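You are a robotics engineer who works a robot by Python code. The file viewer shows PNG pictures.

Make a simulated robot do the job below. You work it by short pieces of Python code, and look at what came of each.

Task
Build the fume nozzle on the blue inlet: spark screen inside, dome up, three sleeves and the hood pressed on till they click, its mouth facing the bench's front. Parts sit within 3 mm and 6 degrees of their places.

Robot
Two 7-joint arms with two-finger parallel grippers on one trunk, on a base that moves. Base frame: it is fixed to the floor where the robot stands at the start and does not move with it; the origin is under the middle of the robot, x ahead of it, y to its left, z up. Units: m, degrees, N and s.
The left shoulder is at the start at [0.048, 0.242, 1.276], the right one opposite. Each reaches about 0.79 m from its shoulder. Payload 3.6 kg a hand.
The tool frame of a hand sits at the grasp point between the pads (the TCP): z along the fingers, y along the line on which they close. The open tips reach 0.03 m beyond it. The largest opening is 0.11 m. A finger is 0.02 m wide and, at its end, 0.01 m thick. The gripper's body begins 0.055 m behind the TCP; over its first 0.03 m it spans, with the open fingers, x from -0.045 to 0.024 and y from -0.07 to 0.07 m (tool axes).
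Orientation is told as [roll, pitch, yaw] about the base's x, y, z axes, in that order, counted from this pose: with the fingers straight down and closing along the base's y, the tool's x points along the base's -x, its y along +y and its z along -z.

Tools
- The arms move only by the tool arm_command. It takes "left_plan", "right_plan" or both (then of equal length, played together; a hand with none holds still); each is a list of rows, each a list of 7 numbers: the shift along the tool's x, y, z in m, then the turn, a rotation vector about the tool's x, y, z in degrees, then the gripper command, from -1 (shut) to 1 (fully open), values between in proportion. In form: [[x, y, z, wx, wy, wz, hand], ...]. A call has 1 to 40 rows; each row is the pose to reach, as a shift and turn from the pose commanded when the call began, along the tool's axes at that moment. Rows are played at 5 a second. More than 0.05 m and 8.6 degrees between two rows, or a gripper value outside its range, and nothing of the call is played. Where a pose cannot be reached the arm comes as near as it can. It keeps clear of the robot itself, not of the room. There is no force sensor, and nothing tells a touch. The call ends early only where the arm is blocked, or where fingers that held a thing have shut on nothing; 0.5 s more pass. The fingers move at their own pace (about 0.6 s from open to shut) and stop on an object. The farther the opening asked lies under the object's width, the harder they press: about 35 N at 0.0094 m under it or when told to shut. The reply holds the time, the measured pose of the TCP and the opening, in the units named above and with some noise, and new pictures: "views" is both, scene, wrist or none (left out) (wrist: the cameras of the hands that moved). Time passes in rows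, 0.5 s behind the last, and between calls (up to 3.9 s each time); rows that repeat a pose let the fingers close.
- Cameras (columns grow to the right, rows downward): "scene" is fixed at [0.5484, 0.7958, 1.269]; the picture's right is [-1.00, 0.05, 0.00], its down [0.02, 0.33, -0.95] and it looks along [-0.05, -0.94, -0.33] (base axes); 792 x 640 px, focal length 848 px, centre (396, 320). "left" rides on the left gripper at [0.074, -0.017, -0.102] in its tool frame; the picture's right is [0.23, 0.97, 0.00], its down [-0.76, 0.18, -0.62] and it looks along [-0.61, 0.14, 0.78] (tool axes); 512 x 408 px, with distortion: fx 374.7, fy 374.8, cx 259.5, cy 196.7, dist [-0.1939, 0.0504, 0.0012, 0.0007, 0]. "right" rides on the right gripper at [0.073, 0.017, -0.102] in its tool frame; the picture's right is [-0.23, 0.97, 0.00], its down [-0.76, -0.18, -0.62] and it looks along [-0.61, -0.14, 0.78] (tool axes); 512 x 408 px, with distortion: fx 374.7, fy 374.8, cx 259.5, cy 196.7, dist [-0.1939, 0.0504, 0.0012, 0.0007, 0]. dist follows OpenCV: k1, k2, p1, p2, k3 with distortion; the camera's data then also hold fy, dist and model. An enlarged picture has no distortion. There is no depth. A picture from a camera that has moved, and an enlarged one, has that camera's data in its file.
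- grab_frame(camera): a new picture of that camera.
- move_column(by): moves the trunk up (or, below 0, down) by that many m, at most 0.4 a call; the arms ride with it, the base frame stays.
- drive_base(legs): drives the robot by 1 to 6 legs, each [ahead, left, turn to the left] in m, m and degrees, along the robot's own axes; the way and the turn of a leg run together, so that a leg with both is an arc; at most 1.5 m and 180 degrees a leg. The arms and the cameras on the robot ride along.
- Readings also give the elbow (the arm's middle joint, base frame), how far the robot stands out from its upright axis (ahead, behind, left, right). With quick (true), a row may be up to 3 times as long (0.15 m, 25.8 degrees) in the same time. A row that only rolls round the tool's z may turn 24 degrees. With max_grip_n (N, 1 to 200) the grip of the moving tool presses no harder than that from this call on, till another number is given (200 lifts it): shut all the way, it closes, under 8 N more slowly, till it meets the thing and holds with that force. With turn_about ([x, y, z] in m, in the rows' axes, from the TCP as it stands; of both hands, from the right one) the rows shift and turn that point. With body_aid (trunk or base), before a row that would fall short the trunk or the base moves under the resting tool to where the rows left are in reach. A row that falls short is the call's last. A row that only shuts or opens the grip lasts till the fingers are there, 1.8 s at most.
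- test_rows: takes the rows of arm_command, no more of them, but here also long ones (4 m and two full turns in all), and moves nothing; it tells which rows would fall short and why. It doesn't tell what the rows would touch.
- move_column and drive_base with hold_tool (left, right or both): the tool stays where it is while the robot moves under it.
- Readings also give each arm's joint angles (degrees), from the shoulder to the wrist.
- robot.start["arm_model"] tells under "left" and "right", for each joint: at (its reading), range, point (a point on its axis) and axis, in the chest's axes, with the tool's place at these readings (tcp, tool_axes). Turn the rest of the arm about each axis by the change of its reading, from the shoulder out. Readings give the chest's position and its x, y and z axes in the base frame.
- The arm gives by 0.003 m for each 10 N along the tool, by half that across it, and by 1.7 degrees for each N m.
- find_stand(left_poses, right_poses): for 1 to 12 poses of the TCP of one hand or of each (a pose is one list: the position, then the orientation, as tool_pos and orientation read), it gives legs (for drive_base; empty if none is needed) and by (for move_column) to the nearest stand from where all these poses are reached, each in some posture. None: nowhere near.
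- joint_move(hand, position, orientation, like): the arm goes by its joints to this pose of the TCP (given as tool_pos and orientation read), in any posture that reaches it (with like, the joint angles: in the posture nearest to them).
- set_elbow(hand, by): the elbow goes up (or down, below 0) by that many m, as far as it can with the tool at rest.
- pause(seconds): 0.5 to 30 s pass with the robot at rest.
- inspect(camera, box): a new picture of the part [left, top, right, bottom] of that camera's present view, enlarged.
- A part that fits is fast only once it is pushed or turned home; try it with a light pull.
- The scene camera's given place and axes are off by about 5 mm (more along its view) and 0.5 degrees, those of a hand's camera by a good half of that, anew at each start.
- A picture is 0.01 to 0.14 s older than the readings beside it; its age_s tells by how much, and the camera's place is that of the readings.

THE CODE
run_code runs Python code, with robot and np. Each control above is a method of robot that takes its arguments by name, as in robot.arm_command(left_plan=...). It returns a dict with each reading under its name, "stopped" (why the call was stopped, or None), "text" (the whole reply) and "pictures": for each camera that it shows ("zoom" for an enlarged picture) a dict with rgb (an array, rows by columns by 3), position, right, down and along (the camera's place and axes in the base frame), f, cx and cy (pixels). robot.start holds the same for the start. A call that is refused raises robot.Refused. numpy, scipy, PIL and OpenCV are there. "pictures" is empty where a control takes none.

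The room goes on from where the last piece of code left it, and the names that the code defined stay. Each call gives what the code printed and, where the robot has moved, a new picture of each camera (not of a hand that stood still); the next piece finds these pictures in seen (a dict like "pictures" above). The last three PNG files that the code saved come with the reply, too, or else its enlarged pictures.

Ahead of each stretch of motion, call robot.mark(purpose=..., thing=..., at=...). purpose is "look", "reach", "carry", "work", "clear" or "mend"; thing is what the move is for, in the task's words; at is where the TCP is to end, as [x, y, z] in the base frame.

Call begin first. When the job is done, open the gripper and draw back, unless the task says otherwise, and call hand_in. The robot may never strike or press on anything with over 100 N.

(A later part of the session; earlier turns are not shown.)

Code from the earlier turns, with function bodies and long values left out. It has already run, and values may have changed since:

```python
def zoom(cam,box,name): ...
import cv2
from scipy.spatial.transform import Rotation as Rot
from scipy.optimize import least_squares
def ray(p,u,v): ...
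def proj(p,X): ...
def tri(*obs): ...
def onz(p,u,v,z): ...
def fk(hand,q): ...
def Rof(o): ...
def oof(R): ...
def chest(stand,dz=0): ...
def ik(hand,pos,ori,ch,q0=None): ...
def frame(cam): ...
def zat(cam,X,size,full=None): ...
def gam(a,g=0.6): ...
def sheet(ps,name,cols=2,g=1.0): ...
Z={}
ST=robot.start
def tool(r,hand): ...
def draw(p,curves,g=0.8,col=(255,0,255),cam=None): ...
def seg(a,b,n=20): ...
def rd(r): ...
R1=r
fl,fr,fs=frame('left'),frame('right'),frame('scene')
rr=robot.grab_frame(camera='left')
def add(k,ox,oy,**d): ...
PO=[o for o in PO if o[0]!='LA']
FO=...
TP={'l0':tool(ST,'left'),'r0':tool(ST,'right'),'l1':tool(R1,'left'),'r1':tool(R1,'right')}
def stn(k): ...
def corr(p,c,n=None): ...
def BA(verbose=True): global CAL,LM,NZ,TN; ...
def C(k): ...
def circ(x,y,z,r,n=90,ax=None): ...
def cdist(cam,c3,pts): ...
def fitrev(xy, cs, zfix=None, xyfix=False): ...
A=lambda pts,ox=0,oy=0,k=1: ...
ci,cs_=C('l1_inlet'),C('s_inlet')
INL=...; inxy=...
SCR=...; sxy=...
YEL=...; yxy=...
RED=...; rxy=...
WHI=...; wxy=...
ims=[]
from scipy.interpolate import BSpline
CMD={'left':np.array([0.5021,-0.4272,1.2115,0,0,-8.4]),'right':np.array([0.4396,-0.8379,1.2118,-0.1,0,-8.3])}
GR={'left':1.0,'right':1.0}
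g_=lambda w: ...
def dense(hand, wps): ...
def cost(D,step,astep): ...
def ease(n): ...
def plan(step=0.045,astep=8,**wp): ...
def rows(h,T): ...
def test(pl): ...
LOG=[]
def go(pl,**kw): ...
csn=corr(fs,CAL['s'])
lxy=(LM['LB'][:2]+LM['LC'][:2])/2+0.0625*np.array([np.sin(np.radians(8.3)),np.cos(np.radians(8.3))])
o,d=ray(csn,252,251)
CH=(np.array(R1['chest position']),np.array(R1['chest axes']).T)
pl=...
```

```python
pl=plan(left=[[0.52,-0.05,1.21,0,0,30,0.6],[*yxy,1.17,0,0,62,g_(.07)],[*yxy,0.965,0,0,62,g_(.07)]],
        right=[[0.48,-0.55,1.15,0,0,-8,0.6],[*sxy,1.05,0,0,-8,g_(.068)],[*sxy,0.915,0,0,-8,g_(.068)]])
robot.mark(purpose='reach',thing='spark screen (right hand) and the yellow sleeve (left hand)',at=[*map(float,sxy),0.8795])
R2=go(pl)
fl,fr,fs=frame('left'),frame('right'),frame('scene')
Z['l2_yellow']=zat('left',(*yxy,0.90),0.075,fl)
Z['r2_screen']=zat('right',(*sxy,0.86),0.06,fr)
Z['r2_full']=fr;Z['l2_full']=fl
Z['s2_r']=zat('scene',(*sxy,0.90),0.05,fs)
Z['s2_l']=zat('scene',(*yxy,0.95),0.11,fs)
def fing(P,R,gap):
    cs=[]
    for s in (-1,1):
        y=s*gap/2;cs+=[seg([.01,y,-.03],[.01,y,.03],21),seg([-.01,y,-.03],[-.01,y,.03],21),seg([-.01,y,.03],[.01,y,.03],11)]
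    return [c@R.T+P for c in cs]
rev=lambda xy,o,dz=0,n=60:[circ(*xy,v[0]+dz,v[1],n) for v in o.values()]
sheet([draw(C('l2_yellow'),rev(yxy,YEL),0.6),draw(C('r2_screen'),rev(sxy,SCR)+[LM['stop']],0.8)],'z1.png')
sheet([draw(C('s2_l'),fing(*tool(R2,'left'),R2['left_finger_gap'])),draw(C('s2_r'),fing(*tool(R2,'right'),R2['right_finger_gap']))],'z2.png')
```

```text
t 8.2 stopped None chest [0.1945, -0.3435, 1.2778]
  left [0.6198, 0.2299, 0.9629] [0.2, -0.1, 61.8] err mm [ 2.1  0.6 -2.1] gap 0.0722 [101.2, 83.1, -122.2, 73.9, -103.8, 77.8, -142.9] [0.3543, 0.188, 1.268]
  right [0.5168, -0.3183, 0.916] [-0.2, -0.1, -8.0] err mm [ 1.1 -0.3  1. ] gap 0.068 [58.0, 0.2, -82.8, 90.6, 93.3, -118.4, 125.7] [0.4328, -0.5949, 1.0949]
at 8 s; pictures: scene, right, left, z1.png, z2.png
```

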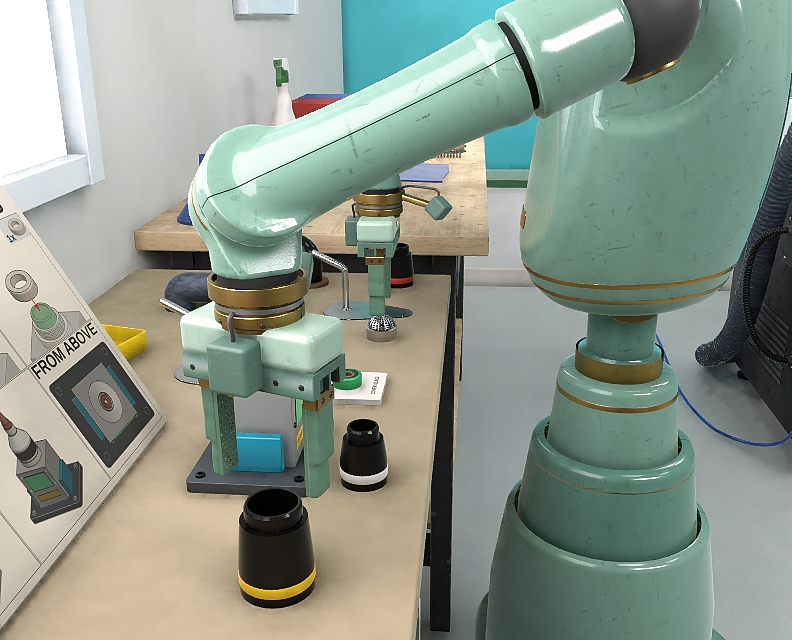

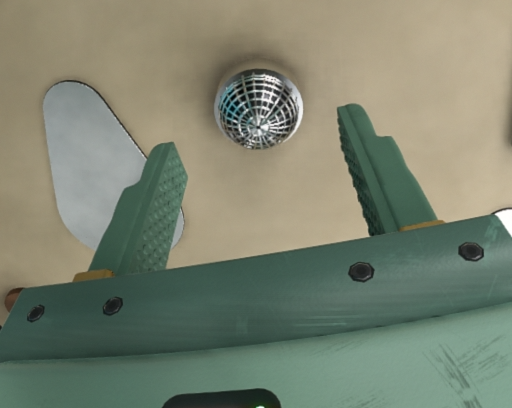

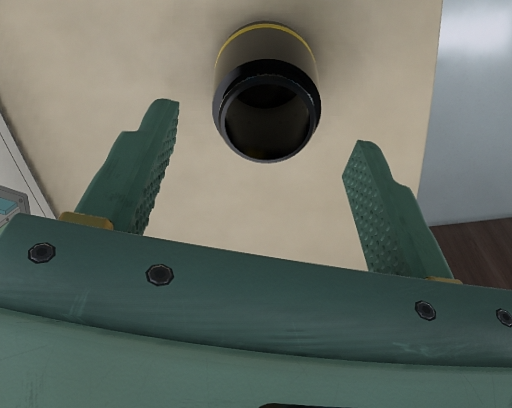

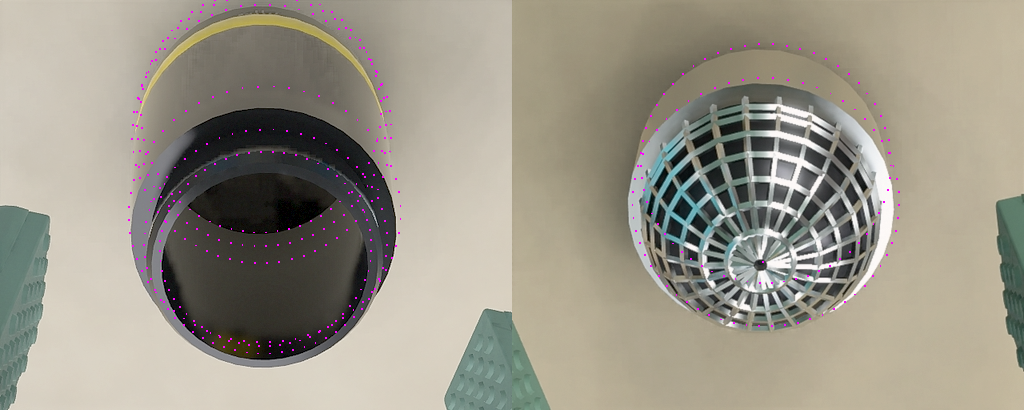

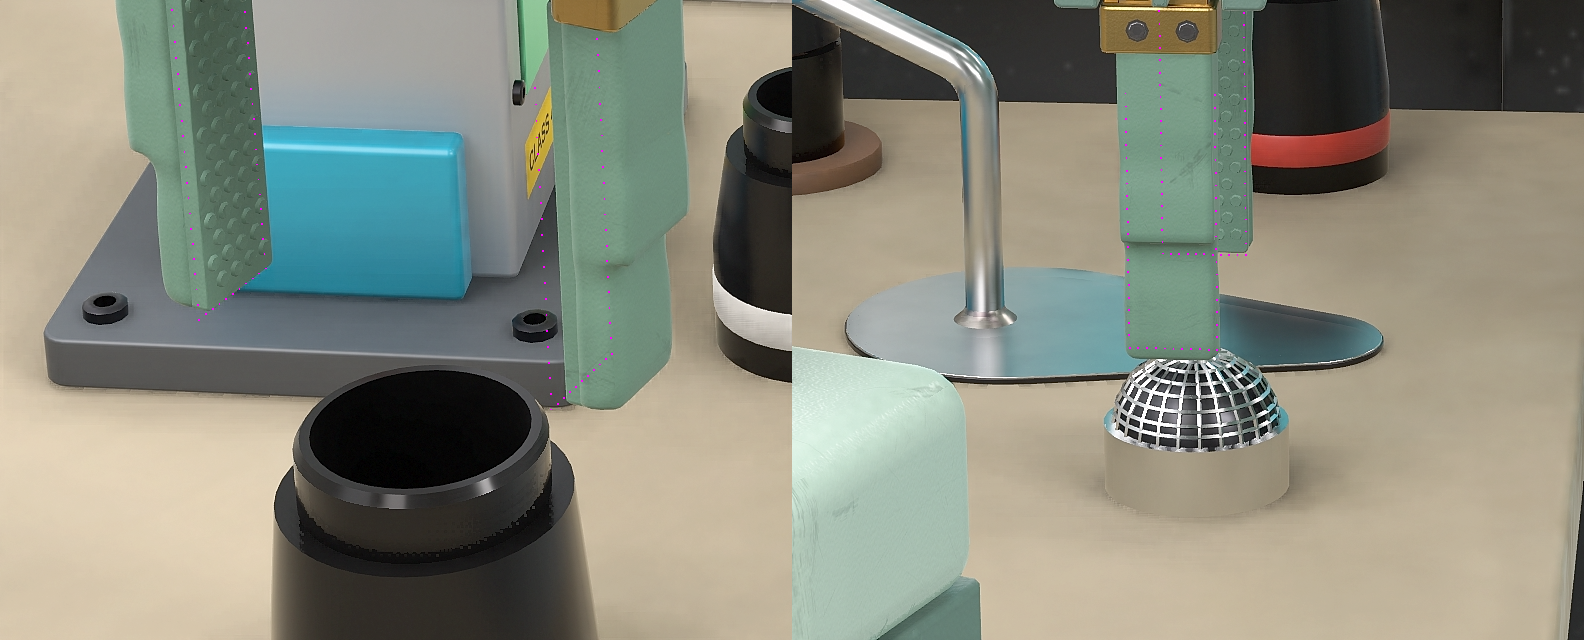

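```python
from scipy.ndimage import map_coordinates,gaussian_filter
TP['l2']=tool(R2,'left');TP['r2']=tool(R2,'right')
GAP={'l0':.11,'r0':.11,'l1':.11,'r1':.11,'l2':R2['left_finger_gap'],'r2':R2['right_finger_gap']}
def Rc(p):
    R=np.array([p['right'],p['down'],p['along']]).T;U,_,Vt=np.linalg.svd(R);return U@Vt
MN={}
for h,ks in (('l',('l0_white','l1_inlet','l2_yellow')),('r',('r0_red','r1_hood','r2_screen'))):
    ps=[];Rs=[]
    for k in ks:
        P,R=TP[stn(k)];ps.append(R.T@(Z[k]['position']-P));Rs.append(R.T@Rc(Z[k]));print(k,ps[-1],Rot.from_matrix(Rs[-1]).as_euler('xyz',degrees=True))
    MN[h]=(np.mean(ps,0),Rot.from_matrix(Rs).mean().as_matrix())
def edges(cam,c3,w=5,thr=4,g=0.6,closed=True):
    im=gaussian_filter(255*(cam['rgb']/255.)**g,(0.8,0.8,0));c=proj(cam,c3);H,W=im.shape[:2]
    t=np.gradient(c,axis=0);n=np.c_[t[:,1],-t[:,0]];n/=np.linalg.norm(n,axis=1)[:,None];out=[]
    s=np.arange(-w-1,w+1.01,.25)
    for p,nn in zip(c,n):
        if not(w<p[0]<W-w and w<p[1]<H-w):continue
        q=p+s[:,None]*nn;v=np.array([map_coordinates(im[...,j],[q[:,1]-.5,q[:,0]-.5],order=1,mode='nearest') for j in range(3)])
        gr=np.linalg.norm(v[:,4:]-v[:,:-4],axis=0);i=np.argmax(gr)
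        if gr[i]>thr and 1<i<len(gr)-2: out.append(q[i+2])
    return np.array(out).reshape(-1,2)
def cres(cam,pts,ctr,r,ax=(0,0,1)):
    R=np.array([cam['right'],cam['down'],cam['along']]);o=np.array(cam['position'])-ctr;ax=np.array(ax,float)
    def rho(p):
        d=np.c_[(p[:,0]-cam['cx'])/cam['f'],(p[:,1]-cam['cy'])/cam['f'],np.ones(len(p))]@R
        return np.linalg.norm(o-d*((o@ax)/(d@ax))[:,None],axis=1)
    a=rho(pts);return (a-r)/np.hypot(rho(pts+[.1,0])-a,rho(pts+[0,.1])-a)*.1
OBJ={'in':[inxy,INL],'sc':[sxy,SCR],'ye':[yxy,YEL],'re':[rxy,RED],'wh':[wxy,WHI]}
CO=[('in','bore','l1_inlet',A([(306,490),(725,510),(515,678),(350,397),(690,411),(370,628),(660,630)],k=2)),('in','bore','s_inlet',A([(1015,790),(1200,788),(1060,768),(1160,768)],792,640)),
('in','collar','l1_inlet',A([(220,420),(829,420),(510,184),(310,247),(740,267),(265,550),(775,575)],k=2)),('in','collar','s_inlet',A([(975,842),(1247,840),(1040,868),(1190,866)],792,640)),
('in','spig','l1_inlet',A([(278,480),(757,490),(510,297)],k=2)),('in','spig','s_inlet',A([(1002,797),(1214,797),(1070,822)],792,640)),
('sc','ring','l1_screen',A([(1170,180),(1375,145),(1290,52),(1255,273),(1200,100),(1345,225)],1024)),('sc','ring','s_screen',A([(1163,349),(1350,350),(1257,381),(1200,373),(1315,374)],792)),('sc','ring','r0_screen',A([(595,212),(665,277),(700,114)],512)),
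('sc','ring','r2_screen',A([(628,210),(894,210),(760,84),(665,122),(856,120)],512)),('sc','bot','r2_screen',A([(760,48),(690,68),(830,68)],512)),
('sc','bot','s_screen',A([(1164,410),(1349,412),(1257,445)],792)),
('ye','bore','s_yellow',A([(239,112),(482,103),(365,42),(355,173)])),('ye','bore','l0_yellow',A([(727,282),(785,319),(810,224),(850,291)],512)),('ye','bore','l2_yellow',A([(162,265),(368,268),(265,173),(265,360)])),
('ye','sh','s_yellow',A([(201,187),(529,165),(355,267)])),('ye','sh','l2_yellow',A([(131,232),(396,235),(265,108)])),
('ye','bot','s_yellow',A([(209,530),(562,505),(365,610),(260,585),(500,570)])),('ye','bot','l0_yellow',A([(633,112),(745,29),(670,53)],512)),('ye','bot','l2_yellow',A([(262,6)])),
('re','bore','s_red',A([(325,182),(441,182),(383,168),(383,196)])),('re','bore','r0_red',A([(164,255),(289,260),(226,203),(232,314)])),
('re','sh','s_red',A([(300,229),(466,229),(383,249)])),('re','sh','r0_red',A([(143,225),(321,240),(230,155)])),
('re','bot','s_red',A([(291,411),(476,412),(383,440)])),('re','bot','r0_red',A([(250,52),(352,135),(320,78),(190,71)])),
('wh','bore','s_white',A([(299,183),(455,182),(377,147),(377,218)])),('wh','bore','l0_white',A([(216,251),(319,254),(267,212),(268,294)])),
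('wh','sh','s_white',A([(257,258),(501,256),(379,314)])),('wh','bot','s_white',A([(244,512),(525,510),(384,581),(290,562),(480,560)])),('wh','bot','l0_white',A([(252,53),(164,122),(320,80),(190,74)]))]
add('r2_screen',512,0,stop=(760.5,265))
FO+=[('s2_l','l2',-1,-1,206,309),('s2_l','l2',1,-1,272,264),('s2_l','l2',-1,1,567,404),('s2_r','r2',1,-1,1247-792,253)]
def mkcam(p,pos,R):
    q=dict(p);q['position']=pos;q['right'],q['down'],q['along']=R.T;return q
rv=lambda v:Rot.from_rotvec(v).as_matrix()
def BA2(show=True):
    global SC,MT,TT,LM,FG
    names=sorted({o[0] for o in PO});sts=sorted(TP);cn=sorted({o[:2] for o in CO});on=sorted({o[0] for o in CO})
    sg=np.r_[[.005,.005,.008],[.009]*3,[.002,.002,.004],[.005]*3,[.002,.002,.004],[.005]*3,.0005,.0005,.0003,np.tile([.001]*3+[.002]*3,len(sts))];N=len(sg)
    def un(x):
        y=x[:N]*sg;z=x[N:]/1000
        mt={h:(MN[h][0]+MN[h][1]@y[o:o+3],MN[h][1]@rv(y[o+3:o+6])) for h,o in(('l',6),('r',12))}
        tt={s:(TP[s][0]+y[21+6*i:24+6*i],rv(y[24+6*i:27+6*i])@TP[s][1]) for i,s in enumerate(sts)}
        a=3*len(names);b=a+2*len(on)
        return y[:6],mt,tt,y[18:21],dict(zip(names,z[:a].reshape(-1,3))),dict(zip(on,z[a:b].reshape(-1,2))),dict(zip(cn,z[b:].reshape(-1,2)))
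    def f(x):
        sc,mt,tt,fg,lm,ax,cc=un(x);s0=corr(Z['s_red'],sc);Rs=Rc(s0)
        def cam(k):
            if k[0]=='s':return mkcam(Z[k],s0['position'],Rs)
            P,R=tt[stn(k)];m=mt[k[0]];return mkcam(Z[k],P+R@m[0],R@m[1])
        res=[proj(cam(k),lm[n])[0]-(u,v) for n,k,u,v in PO]
        for k,s,sx,sy,u,v in FO:
            P,R=tt[s];res.append((proj(cam(k),P+R@np.array([sx*(.0097+fg[0]),sy*(GAP[s]/2+fg[1]),.03+fg[2]]))[0]-(u,v))/2)
        for o,c,k,pts in CO: res.append(cres(cam(k),pts,np.r_[ax[o],cc[o,c][0]],cc[o,c][1])/max(1,np.sqrt(len(pts)/8)))
        zb=np.array([cc[k][0] for k in cn if k[1]=='bot']);res.append((zb-zb.mean())/.0002)
        zb=np.array([lm[k][2] for k in('IA','IB','IC','ID')]);res.append((zb-zb.mean())/.0002)
        res.append((lm['stop'][:2]-ax['sc'])/.0001)
        return np.r_[np.concatenate(res),x[:N]]
    x0=np.r_[np.zeros(N),1000*np.r_[np.ravel([LM[n] for n in names]),np.ravel([OBJ[o][0] for o in on]),np.ravel([OBJ[o][1][c] for o,c in cn])]]
    s=least_squares(f,x0,loss='soft_l1',f_scale=2)
    SC,MT,TT,FG,LM,ax,cc=un(s.x)
    for o in on: OBJ[o][0]=ax[o]
    for o,c in cn: OBJ[o][1][c]=cc[o,c]
    if show:
        y=s.x[:N]*sg;print('cost',2*s.cost,'dof',len(s.fun)-len(s.x),'fg',FG)
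        for n,o in [('s',0),('l',6),('r',12)]+[(t,21+6*i) for i,t in enumerate(sts)]: print(n,(y[o:o+3]*1000).round(1),np.degrees(y[o+3:o+6]).round(2))
        for o in on: print(o,ax[o],{c:(round(cc[o,c][0],4).item(),round(2*cc[o,c][1],4).item()) for oo,c in cn if oo==o})
def C(k):
    p=Z[k] if isinstance(k,str) else k
    if not isinstance(k,str) or k[0]=='s': return corr(p,SC)
    P,R=TT.get(stn(k),TP[stn(k)]);m=MT[k[0]];return mkcam(p,P+R@m[0],R@m[1])
BA2()
for s,h in (('l2','left'),('r2','right')): print(s,TT[s][0],oof(TT[s][1]),'cmd',CMD[h])
sheet([draw(C('l2_yellow'),rev(*OBJ['ye']),0.6),draw(C('r2_screen'),rev(*OBJ['sc'])+[LM['stop']],0.8)],'z1.png')
sheet([draw(C('s2_l'),fing(*TT['l2'],GAP['l2'])),draw(C('s2_r'),fing(*TT['r2'],GAP['r2']))],'z2.png')
```

```text
l0_white [ 0.0735 -0.018  -0.1031] [-38.5471   0.0655  76.8572]
l1_inlet [ 0.0737 -0.0156 -0.1037] [-38.4095   0.0213  76.9513]
l2_yellow [ 0.0727 -0.0173 -0.1023] [-38.4748  -0.0243  76.8184]
r0_red [ 0.0738  0.0178 -0.1007] [-38.5353  -0.0184 103.1392]
r1_hood [ 0.0732  0.0174 -0.1008] [-38.5811   0.0955 103.1523]
r2_screen [ 0.0741  0.0165 -0.1025] [-38.3949   0.0507 103.1431]
cost 184.55915435765837 dof 152 fg [0.0002 0.0009 0.    ]
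s [-2.3  6.1 -6. ] [-0.58  0.05  0.45]
l [-2.4 -0.4 -2.7] [ 0.19 -0.14  0.07]
r [ 0.5  0.1 -8.6] [ 0.08  0.06 -0.08]
l0 [-0.5 -0.1 -0.1] [-0.03 -0.01  0.01]
l1 [-0.1  0.7  0.1] [ 0.09  0.06 -0.08]
l2 [-0.5 -0.3  0.2] [ 0.03 -0.03 -0.  ]
r0 [ 0.3 -0.2  0.3] [ 0.02 -0.   -0.06]
r1 [ 0.4 -0.  -0.4] [ 0. -0.  0.]
r2 [ 0.3 -0.2 -0. ] [ 0.02 -0.01  0.  ]
in [ 0.7108 -0.4524] {'bore': (0.9277, 0.046), 'collar': (0.9146, 0.0675), 'spig': (0.9257, 0.0528)}
re [ 0.4793 -0.5687] {'bore': (0.9071, 0.0321), 'bot': (0.84, 0.053), 'sh': (0.8942, 0.0462)}
sc [ 0.5162 -0.318 ] {'bot': (0.84, 0.0439), 'ring': (0.856, 0.0435)}
wh [0.5473 0.0744] {'bore': (0.899, 0.0251), 'bot': (0.84, 0.046), 'sh': (0.8858, 0.0391)}
ye [0.6187 0.2318] {'bore': (0.9147, 0.039), 'bot': (0.84, 0.06), 'sh': (0.9019, 0.053)}
l2 [0.6193 0.2296 0.9631] [ 0.189  -0.1437 61.7982] cmd [ 0.6177  0.2293  0.965   0.      0.     62.    ]
r2 [ 0.5171 -0.3185  0.916 ] [-0.179  -0.1042 -7.9988] cmd [ 0.5157 -0.318   0.915   0.      0.     -8.    ]
at 8 s; pictures: z1.png, z2.png
```

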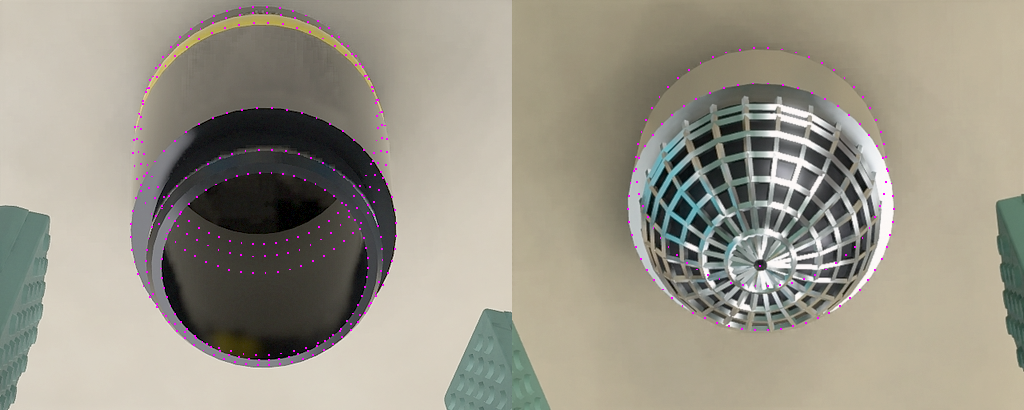

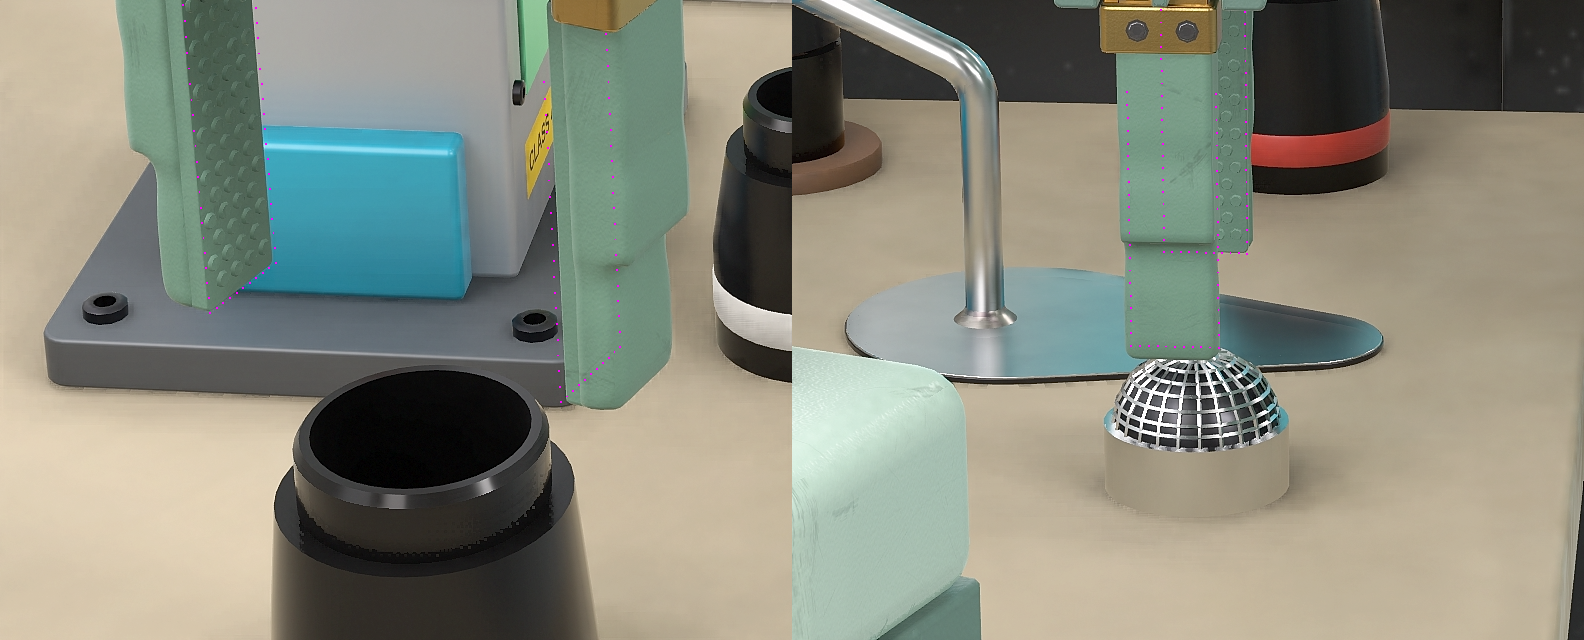

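```python
def rebase(h,P,R): CMD[h]=np.r_[P,oof(R)]
rebase('left',*TT['l2']);rebase('right',*TT['r2'])
inxy,sxy,yxy,rxy,wxy=[OBJ[k][0] for k in ('in','sc','ye','re','wh')]
pl=plan(step=0.02,left=[[*yxy,0.9336,0,0,62,g_(.07)]],right=[[*sxy,0.8793,0,0,-8,g_(.068)]])
def then(pl,**g):
    return {h:np.vstack([T,np.r_[T[-1][:6],g.get(h,T[-1][6])]]) for h,T in pl.items()}
pl=then(pl,left=-1,right=g_(.039))
R3=go(pl)
fl,fr,fs=frame('left'),frame('right'),frame('scene')
TP['l3']=tool(R3,'left');TP['r3']=tool(R3,'right')
Z['l3_yellow']=zat('left',(*yxy,0.90),0.075,fl)
Z['r3_screen']=zat('right',(*sxy,0.86),0.06,fr)
Z['s3_r']=zat('scene',(*sxy,0.87),0.05,fs)
Z['s3_l']=zat('scene',(*yxy,0.90),0.11,fs)
sheet([draw(C('l3_yellow'),rev(*OBJ['ye']),0.6),draw(C('r3_screen'),rev(*OBJ['sc'])+[LM['stop']],0.8)],'z1.png')
sheet([draw(C('s3_l'),rev(*OBJ['ye'])),draw(C('s3_r'),rev(*OBJ['sc']))],'z2.png')
```

```text
t 10.3 stopped None chest [0.1925, -0.3426, 1.2771]
  left [0.617, 0.2321, 0.9342] [-0.2, 0.3, 62.3] err mm [-1.7  0.3  0.6] gap 0.0443 [95.6, 80.8, -122.5, 70.7, -97.7, 71.2, -142.5] [0.3662, 0.1847, 1.2594]
  right [0.5149, -0.3164, 0.8788] [0.3, 0.2, -8.0] err mm [-1.3  1.6 -0.5] gap 0.0422 [53.9, -0.1, -83.6, 86.5, 86.2, -112.9, 119.9] [0.4176, -0.5918, 1.0786]
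at 10 s; pictures: scene, right, left, z1.png, z2.png
```

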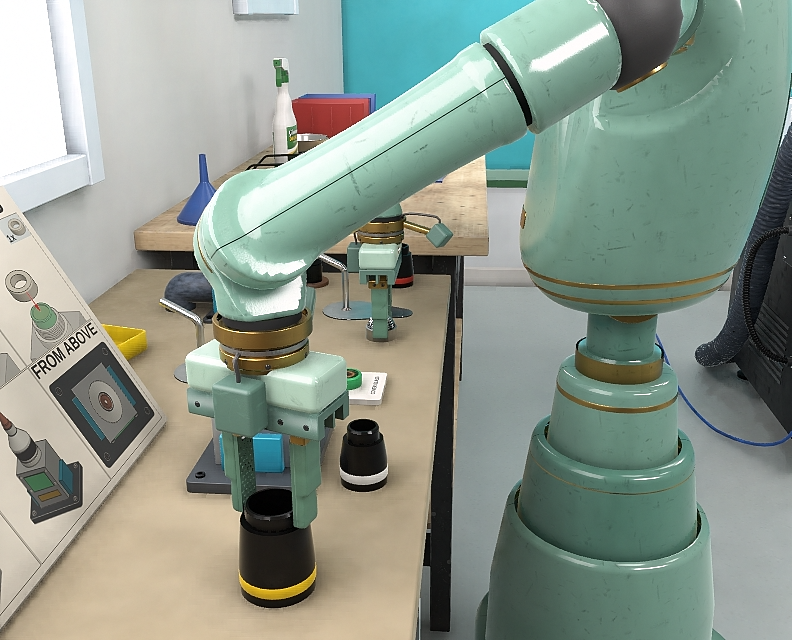

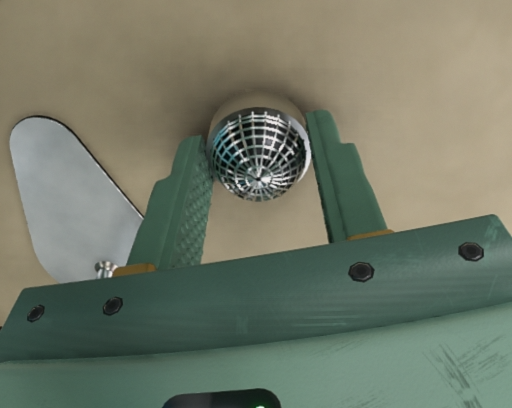

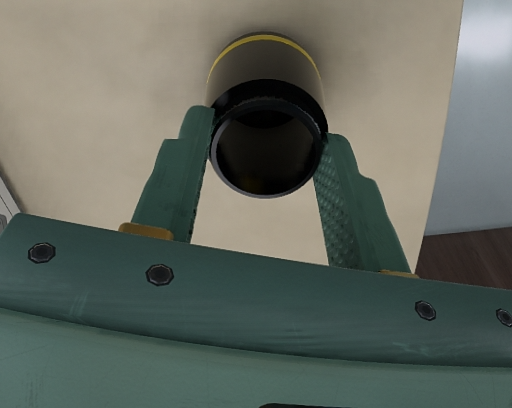

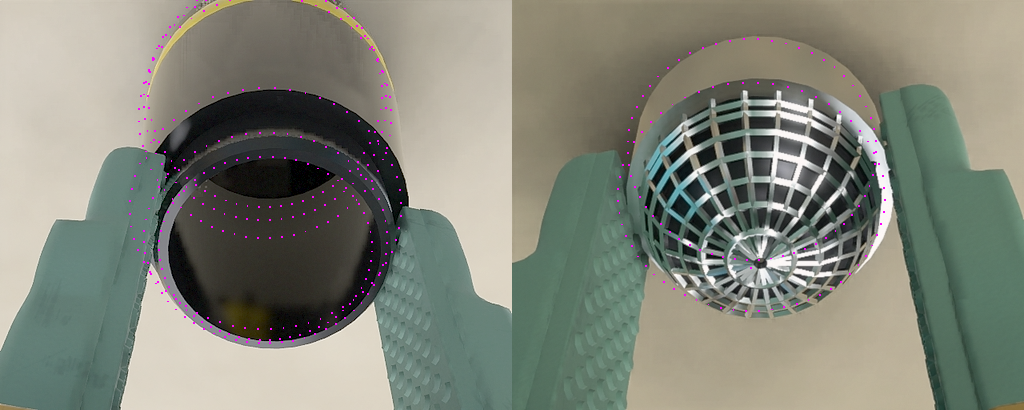

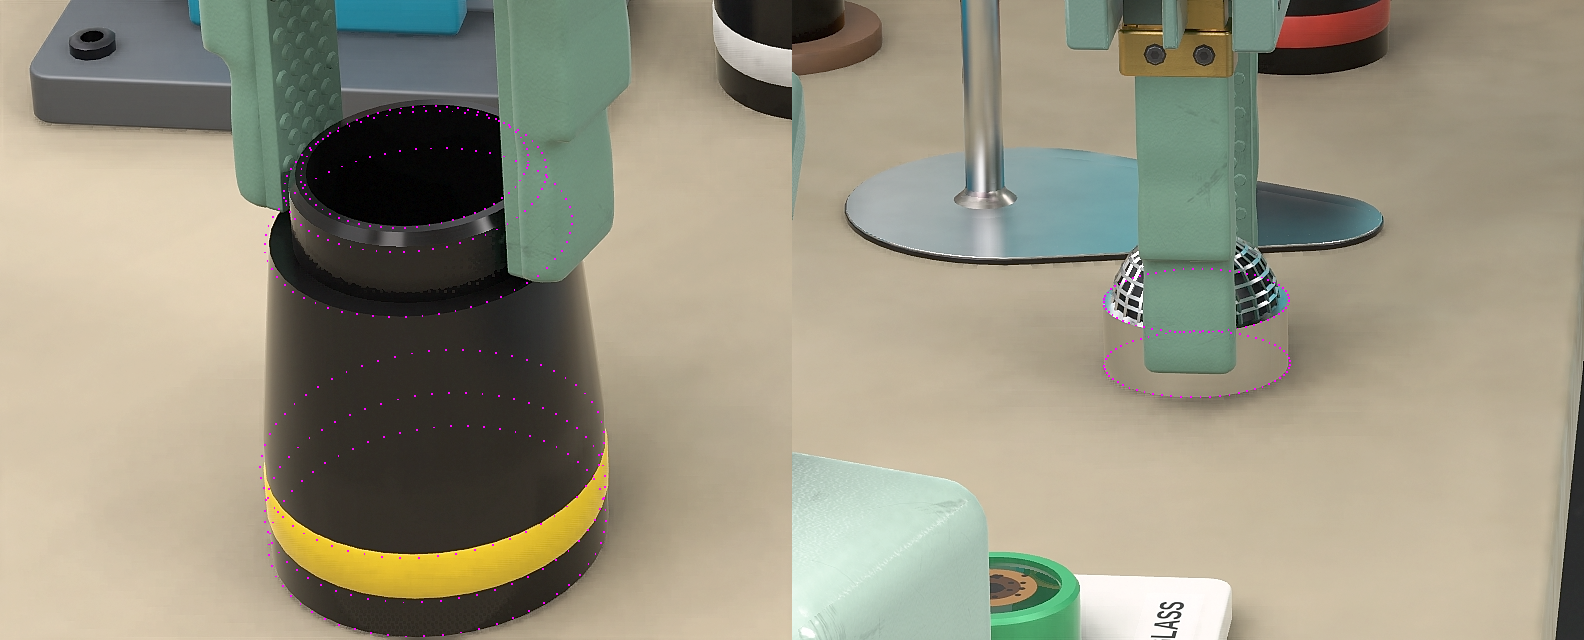

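```python
gs=GR['right']
pl=plan(left=[[*yxy,1.05,0,0,62,-1],[0.52,0.12,1.11,0,0,50,-1],[0.53,-0.12,1.10,0,0,32,-1]],
        right=[[*sxy,1.03,0,0,-8,gs],[*inxy,1.05,0,0,-8,gs],[*inxy,0.987,0,0,-8,gs]])
print(pl['left'][:,:3]);test(pl)
robot.mark(purpose='carry',thing='spark screen into the blue inlet (yellow sleeve follows)',at=[*map(float,inxy),0.96])
R4=go(pl)
fl,fr,fs=frame('left'),frame('right'),frame('scene')
TP['l4']=tool(R4,'left');TP['r4']=tool(R4,'right');GAP['l4']=R4['left_finger_gap'];GAP['r4']=R4['right_finger_gap']
Z['l4_yellow']=zat('left',CMD['left'][:3]-[0,0,.045],0.085,fl)
Z['r4_screen']=zat('right',(*inxy,0.945),0.08,fr)
Z['s4_r']=zat('scene',(*inxy,0.96),0.05,fs)
Z['s4_l']=zat('scene',CMD['left'][:3]-[0,0,.04],0.11,fs)
sheet([Z['l4_yellow'],draw(C('r4_screen'),rev(*OBJ['in']),1)],'z1.png',2,0.6)
sheet([Z['s4_l'],draw(C('s4_r'),rev(*OBJ['in']),1)],'z2.png',2,0.7)
```

```text
[[ 0.6184  0.2314  0.9512]
 [ 0.6157  0.2283  0.9862]
 [ 0.6066  0.218   1.0279]
 [ 0.5888  0.1979  1.0625]
 [ 0.5638  0.1687  1.0834]
 [ 0.5463  0.1298  1.0937]
 [ 0.5368  0.0872  1.099 ]
 [ 0.5316  0.0435  1.1016]
 [ 0.529  -0.0005  1.1025]
 [ 0.5283 -0.0445  1.1022]
 [ 0.5288 -0.0823  1.1014]
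 [ 0.5295 -0.1074  1.1005]
 [ 0.53   -0.12    1.1   ]]
every row is in reach
t 13.3 stopped None chest [0.1926, -0.343, 1.2769]
  left [0.5274, -0.121, 1.1029] [-0.3, -0.1, 32.3] err mm [-2.6 -1.   2.9] gap 0.0443 [111.8, 68.6, -105.3, 136.3, -117.8, 103.7, -105.1] [0.4241, 0.1512, 1.3129]
  right [0.7105, -0.4526, 0.9868] [0.3, 0.2, -8.0] err mm [-0.3 -0.2 -0.2] gap 0.0422 [70.7, 1.8, -62.9, 55.9, 96.0, -118.5, 86.1] [0.4685, -0.6113, 1.1601]
at 13 s; pictures: scene, right, left, z1.png, z2.png
```

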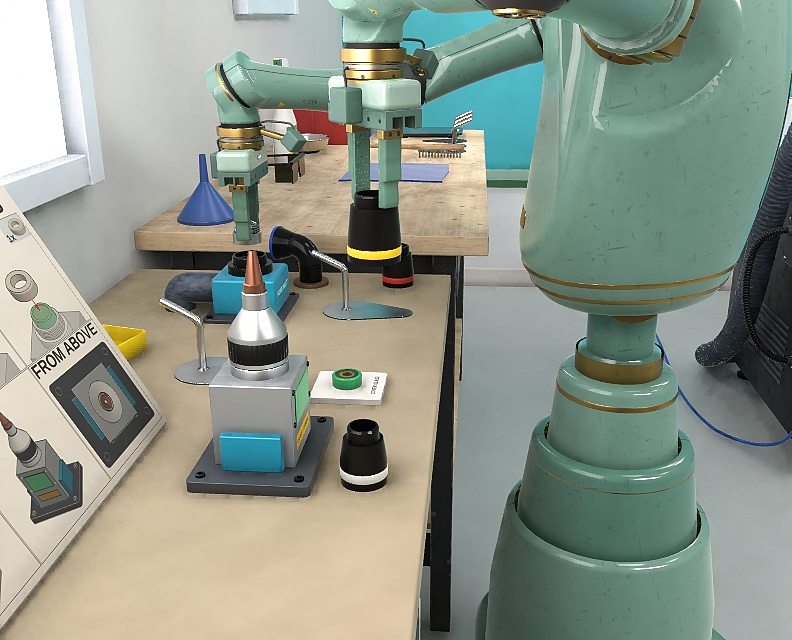

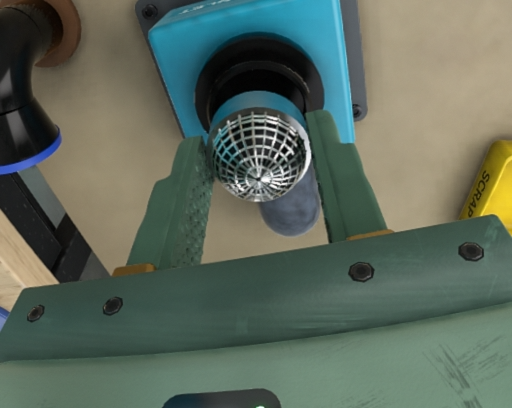

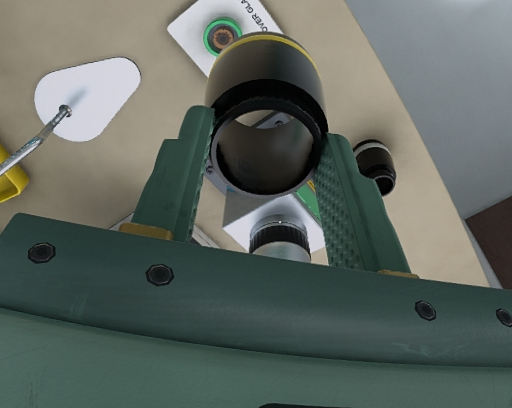

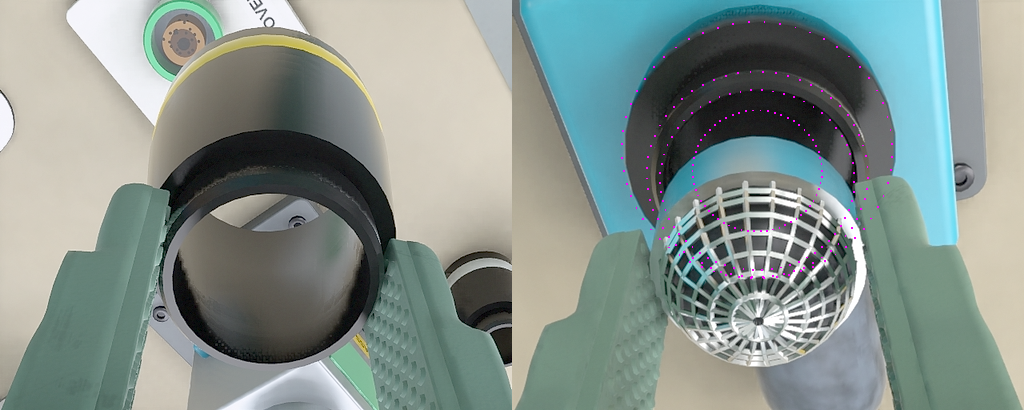

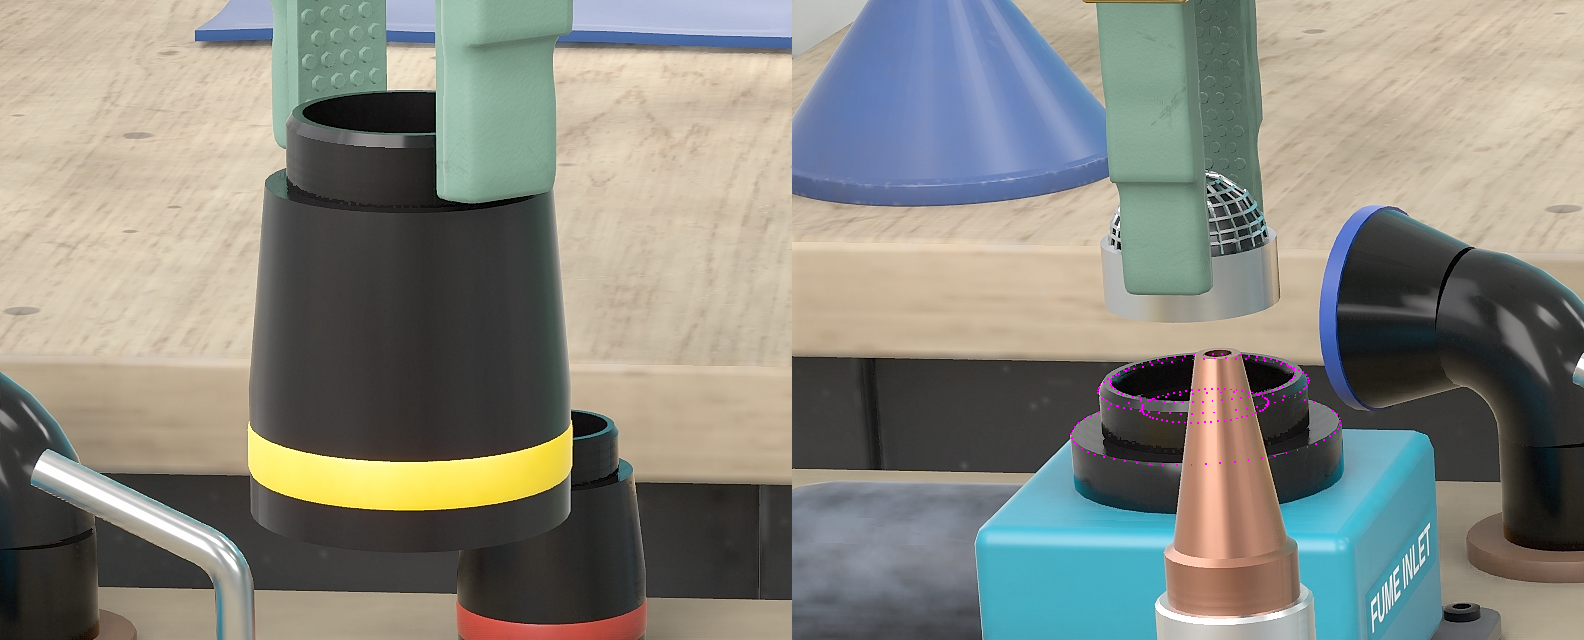

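```python
Z['r4_hood']=zat('right',onz(fr,45,85,0.9),0.11,fr)
Z['r4_IA']=zat('right',LM['IA'],0.04,fr)
Z['l4_white']=zat('left',(*wxy,0.88),0.08,fl)
add('r4_screen',512,0,ID=(962.5,175.5))
add('l4_yellow',0,0,gl=(183.5,45),LB=(297,223),LC=(160,314))
CO+=[('in','collar','r4_screen',A([(626,145),(896,150),(760,21)],512)),('in','bore','r4_screen',A([(760,90),(668,168),(856,165)],512)),
('h1','ring','r4_screen',A([(651,262),(866,262)],512)),('h1','low','r4_screen',A([(758,137)],512)),
('h1','ring','s4_r',A([(1101,242),(1277,238),(1235,262)],792)),('h1','low','s4_r',A([(1104,300),(1280,296),(1192,323)],792))]
OBJ['h1']=[inxy.copy(),{'ring':np.array([.964,.0217]),'low':np.array([.948,.0217])}]
BA2()
print('dome',onz(C('r4_screen'),759-512,321,OBJ['h1'][1]['ring'][0]+LM['stop'][2]-OBJ['sc'][1]['ring'][0]))
print(TT['r4'][0],oof(TT['r4'][1]))
up=lambda a,k=1.5:cv2.resize(a,None,fx=k,fy=k,interpolation=cv2.INTER_CUBIC)
sheet([up(draw(C('r4_screen'),rev(*OBJ['in'])+rev(*OBJ['h1']),.55)),draw(C('s4_r'),rev(*OBJ['in'])+rev(*OBJ['h1']),.7)],'z1.png',2)
sheet([Z['r4_hood'],draw(C('r4_IA'),[LM['IA']],1),draw(C('l4_white'),rev(*OBJ['wh']),1)],'z2.png',3,.7)
```

```text
cost 207.56080215843096 dof 169 fg [0.0002 0.0009 0.    ]
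s [-2.1  6.4 -6. ] [-0.58  0.04  0.42]
l [-2.5 -0.4 -2.8] [ 0.18 -0.11  0.08]
r [ 0.5 -0.1 -8.8] [ 0.03  0.04 -0.06]
l0 [-0.4 -0.1 -0.4] [-0.04  0.    0.02]
l1 [ 0.1  0.8 -0.1] [ 0.08  0.08 -0.07]
l2 [-0.7 -0.1 -0. ] [ 0.04 -0.03 -0.  ]
l3 [-0. -0. -0.] [-0. -0. -0.]
l4 [0.1 0.1 0.6] [ 0.04 -0.01 -0.01]
r0 [ 0.3 -0.1  0. ] [ 0.03  0.05 -0.02]
r1 [ 0.6 -0.  -0.6] [ 0.01 -0.01  0.01]
r2 [ 0.3 -0.  -0.3] [ 0.02 -0.01  0.  ]
r3 [ 0.  0. -0.] [ 0. -0. -0.]
r4 [-0.4 -0.7  1.1] [-0.03 -0.06 -0.06]
h1 [ 0.7127 -0.4539] {'low': (0.9469, 0.0445), 'ring': (0.9614, 0.0445)}
in [ 0.7109 -0.4522] {'bore': (0.9274, 0.0458), 'collar': (0.9143, 0.0675), 'spig': (0.9253, 0.0528)}
re [ 0.4794 -0.5686] {'bore': (0.9068, 0.0321), 'bot': (0.8397, 0.053), 'sh': (0.8939, 0.0462)}
sc [ 0.5162 -0.3179] {'bot': (0.8397, 0.0439), 'ring': (0.8557, 0.0436)}
wh [0.5472 0.0746] {'bore': (0.8987, 0.0251), 'bot': (0.8397, 0.046), 'sh': (0.8855, 0.0391)}
ye [0.6186 0.232 ] {'bore': (0.9145, 0.039), 'bot': (0.8397, 0.06), 'sh': (0.9016, 0.053)}
dome [ 0.7136 -0.4542  0.9786]
[ 0.7101 -0.4533  0.9879] [ 0.2813  0.1406 -8.0551]
at 13 s; pictures: z1.png, z2.png
```

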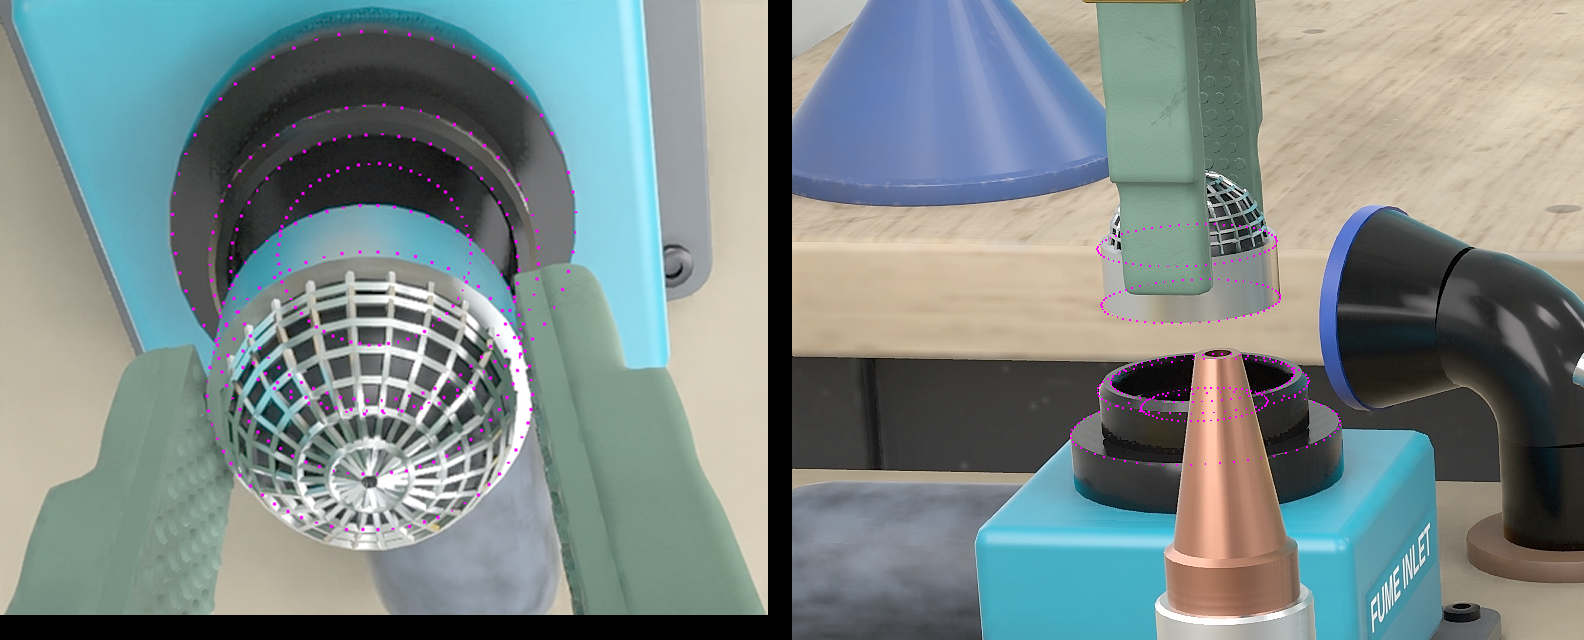

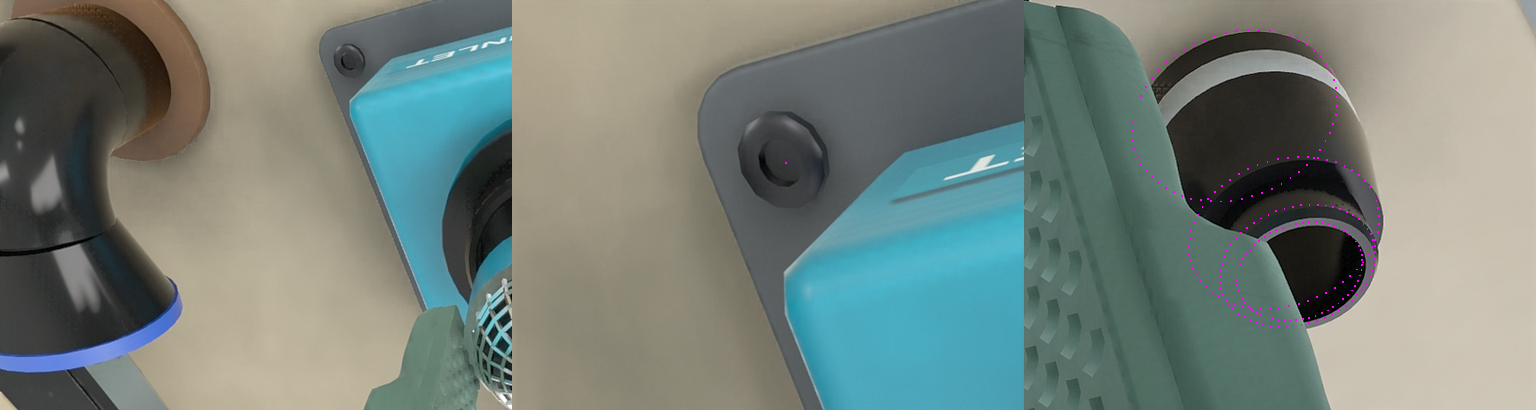

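```python
fr2=frame('right');print(fr2['position'],fr['position'],fr2['age_s'])
Z['r4_b']=zat('right',(*inxy,0.945),0.08,fr)
Z['s4_b']=zat('scene',(*inxy,0.96),0.05,fs)
def shift(a,b,box):
    x0,y0,x1,y1=box;g=lambda p:cv2.cvtColor(p['rgb'],cv2.COLOR_RGB2GRAY)[y0:y1,x0:x1].astype(np.float32)
    return np.round(cv2.phaseCorrelate(g(a),g(b),cv2.createHanningWindow((x1-x0,y1-y0),cv2.CV_32F))[0],2)
print(shift(Z['s4_r'],Z['s4_b'],(400,160,500,270)),shift(Z['r4_screen'],Z['r4_b'],(400,120,500,220)))
Z['r4_c']=zat('right',(*inxy,0.962),0.055,fr)
sheet([up(Z['r4_c']['rgb'],2)],'z1.png',1,0.9)
sheet([up(Z['r4_b']['rgb'],2)],'z2.png',1,0.5)
sheet([up(Z['s4_b']['rgb'][150:520,250:580],3)],'z3.png',1,0.7)
```

```text
[ 0.6397 -0.4269  1.0888] [ 0.6397 -0.4269  1.0888] 0.045
[-0.  0.] [-0.05 -0.04]
at 13 s; pictures: z1.png, z2.png, z3.png
```

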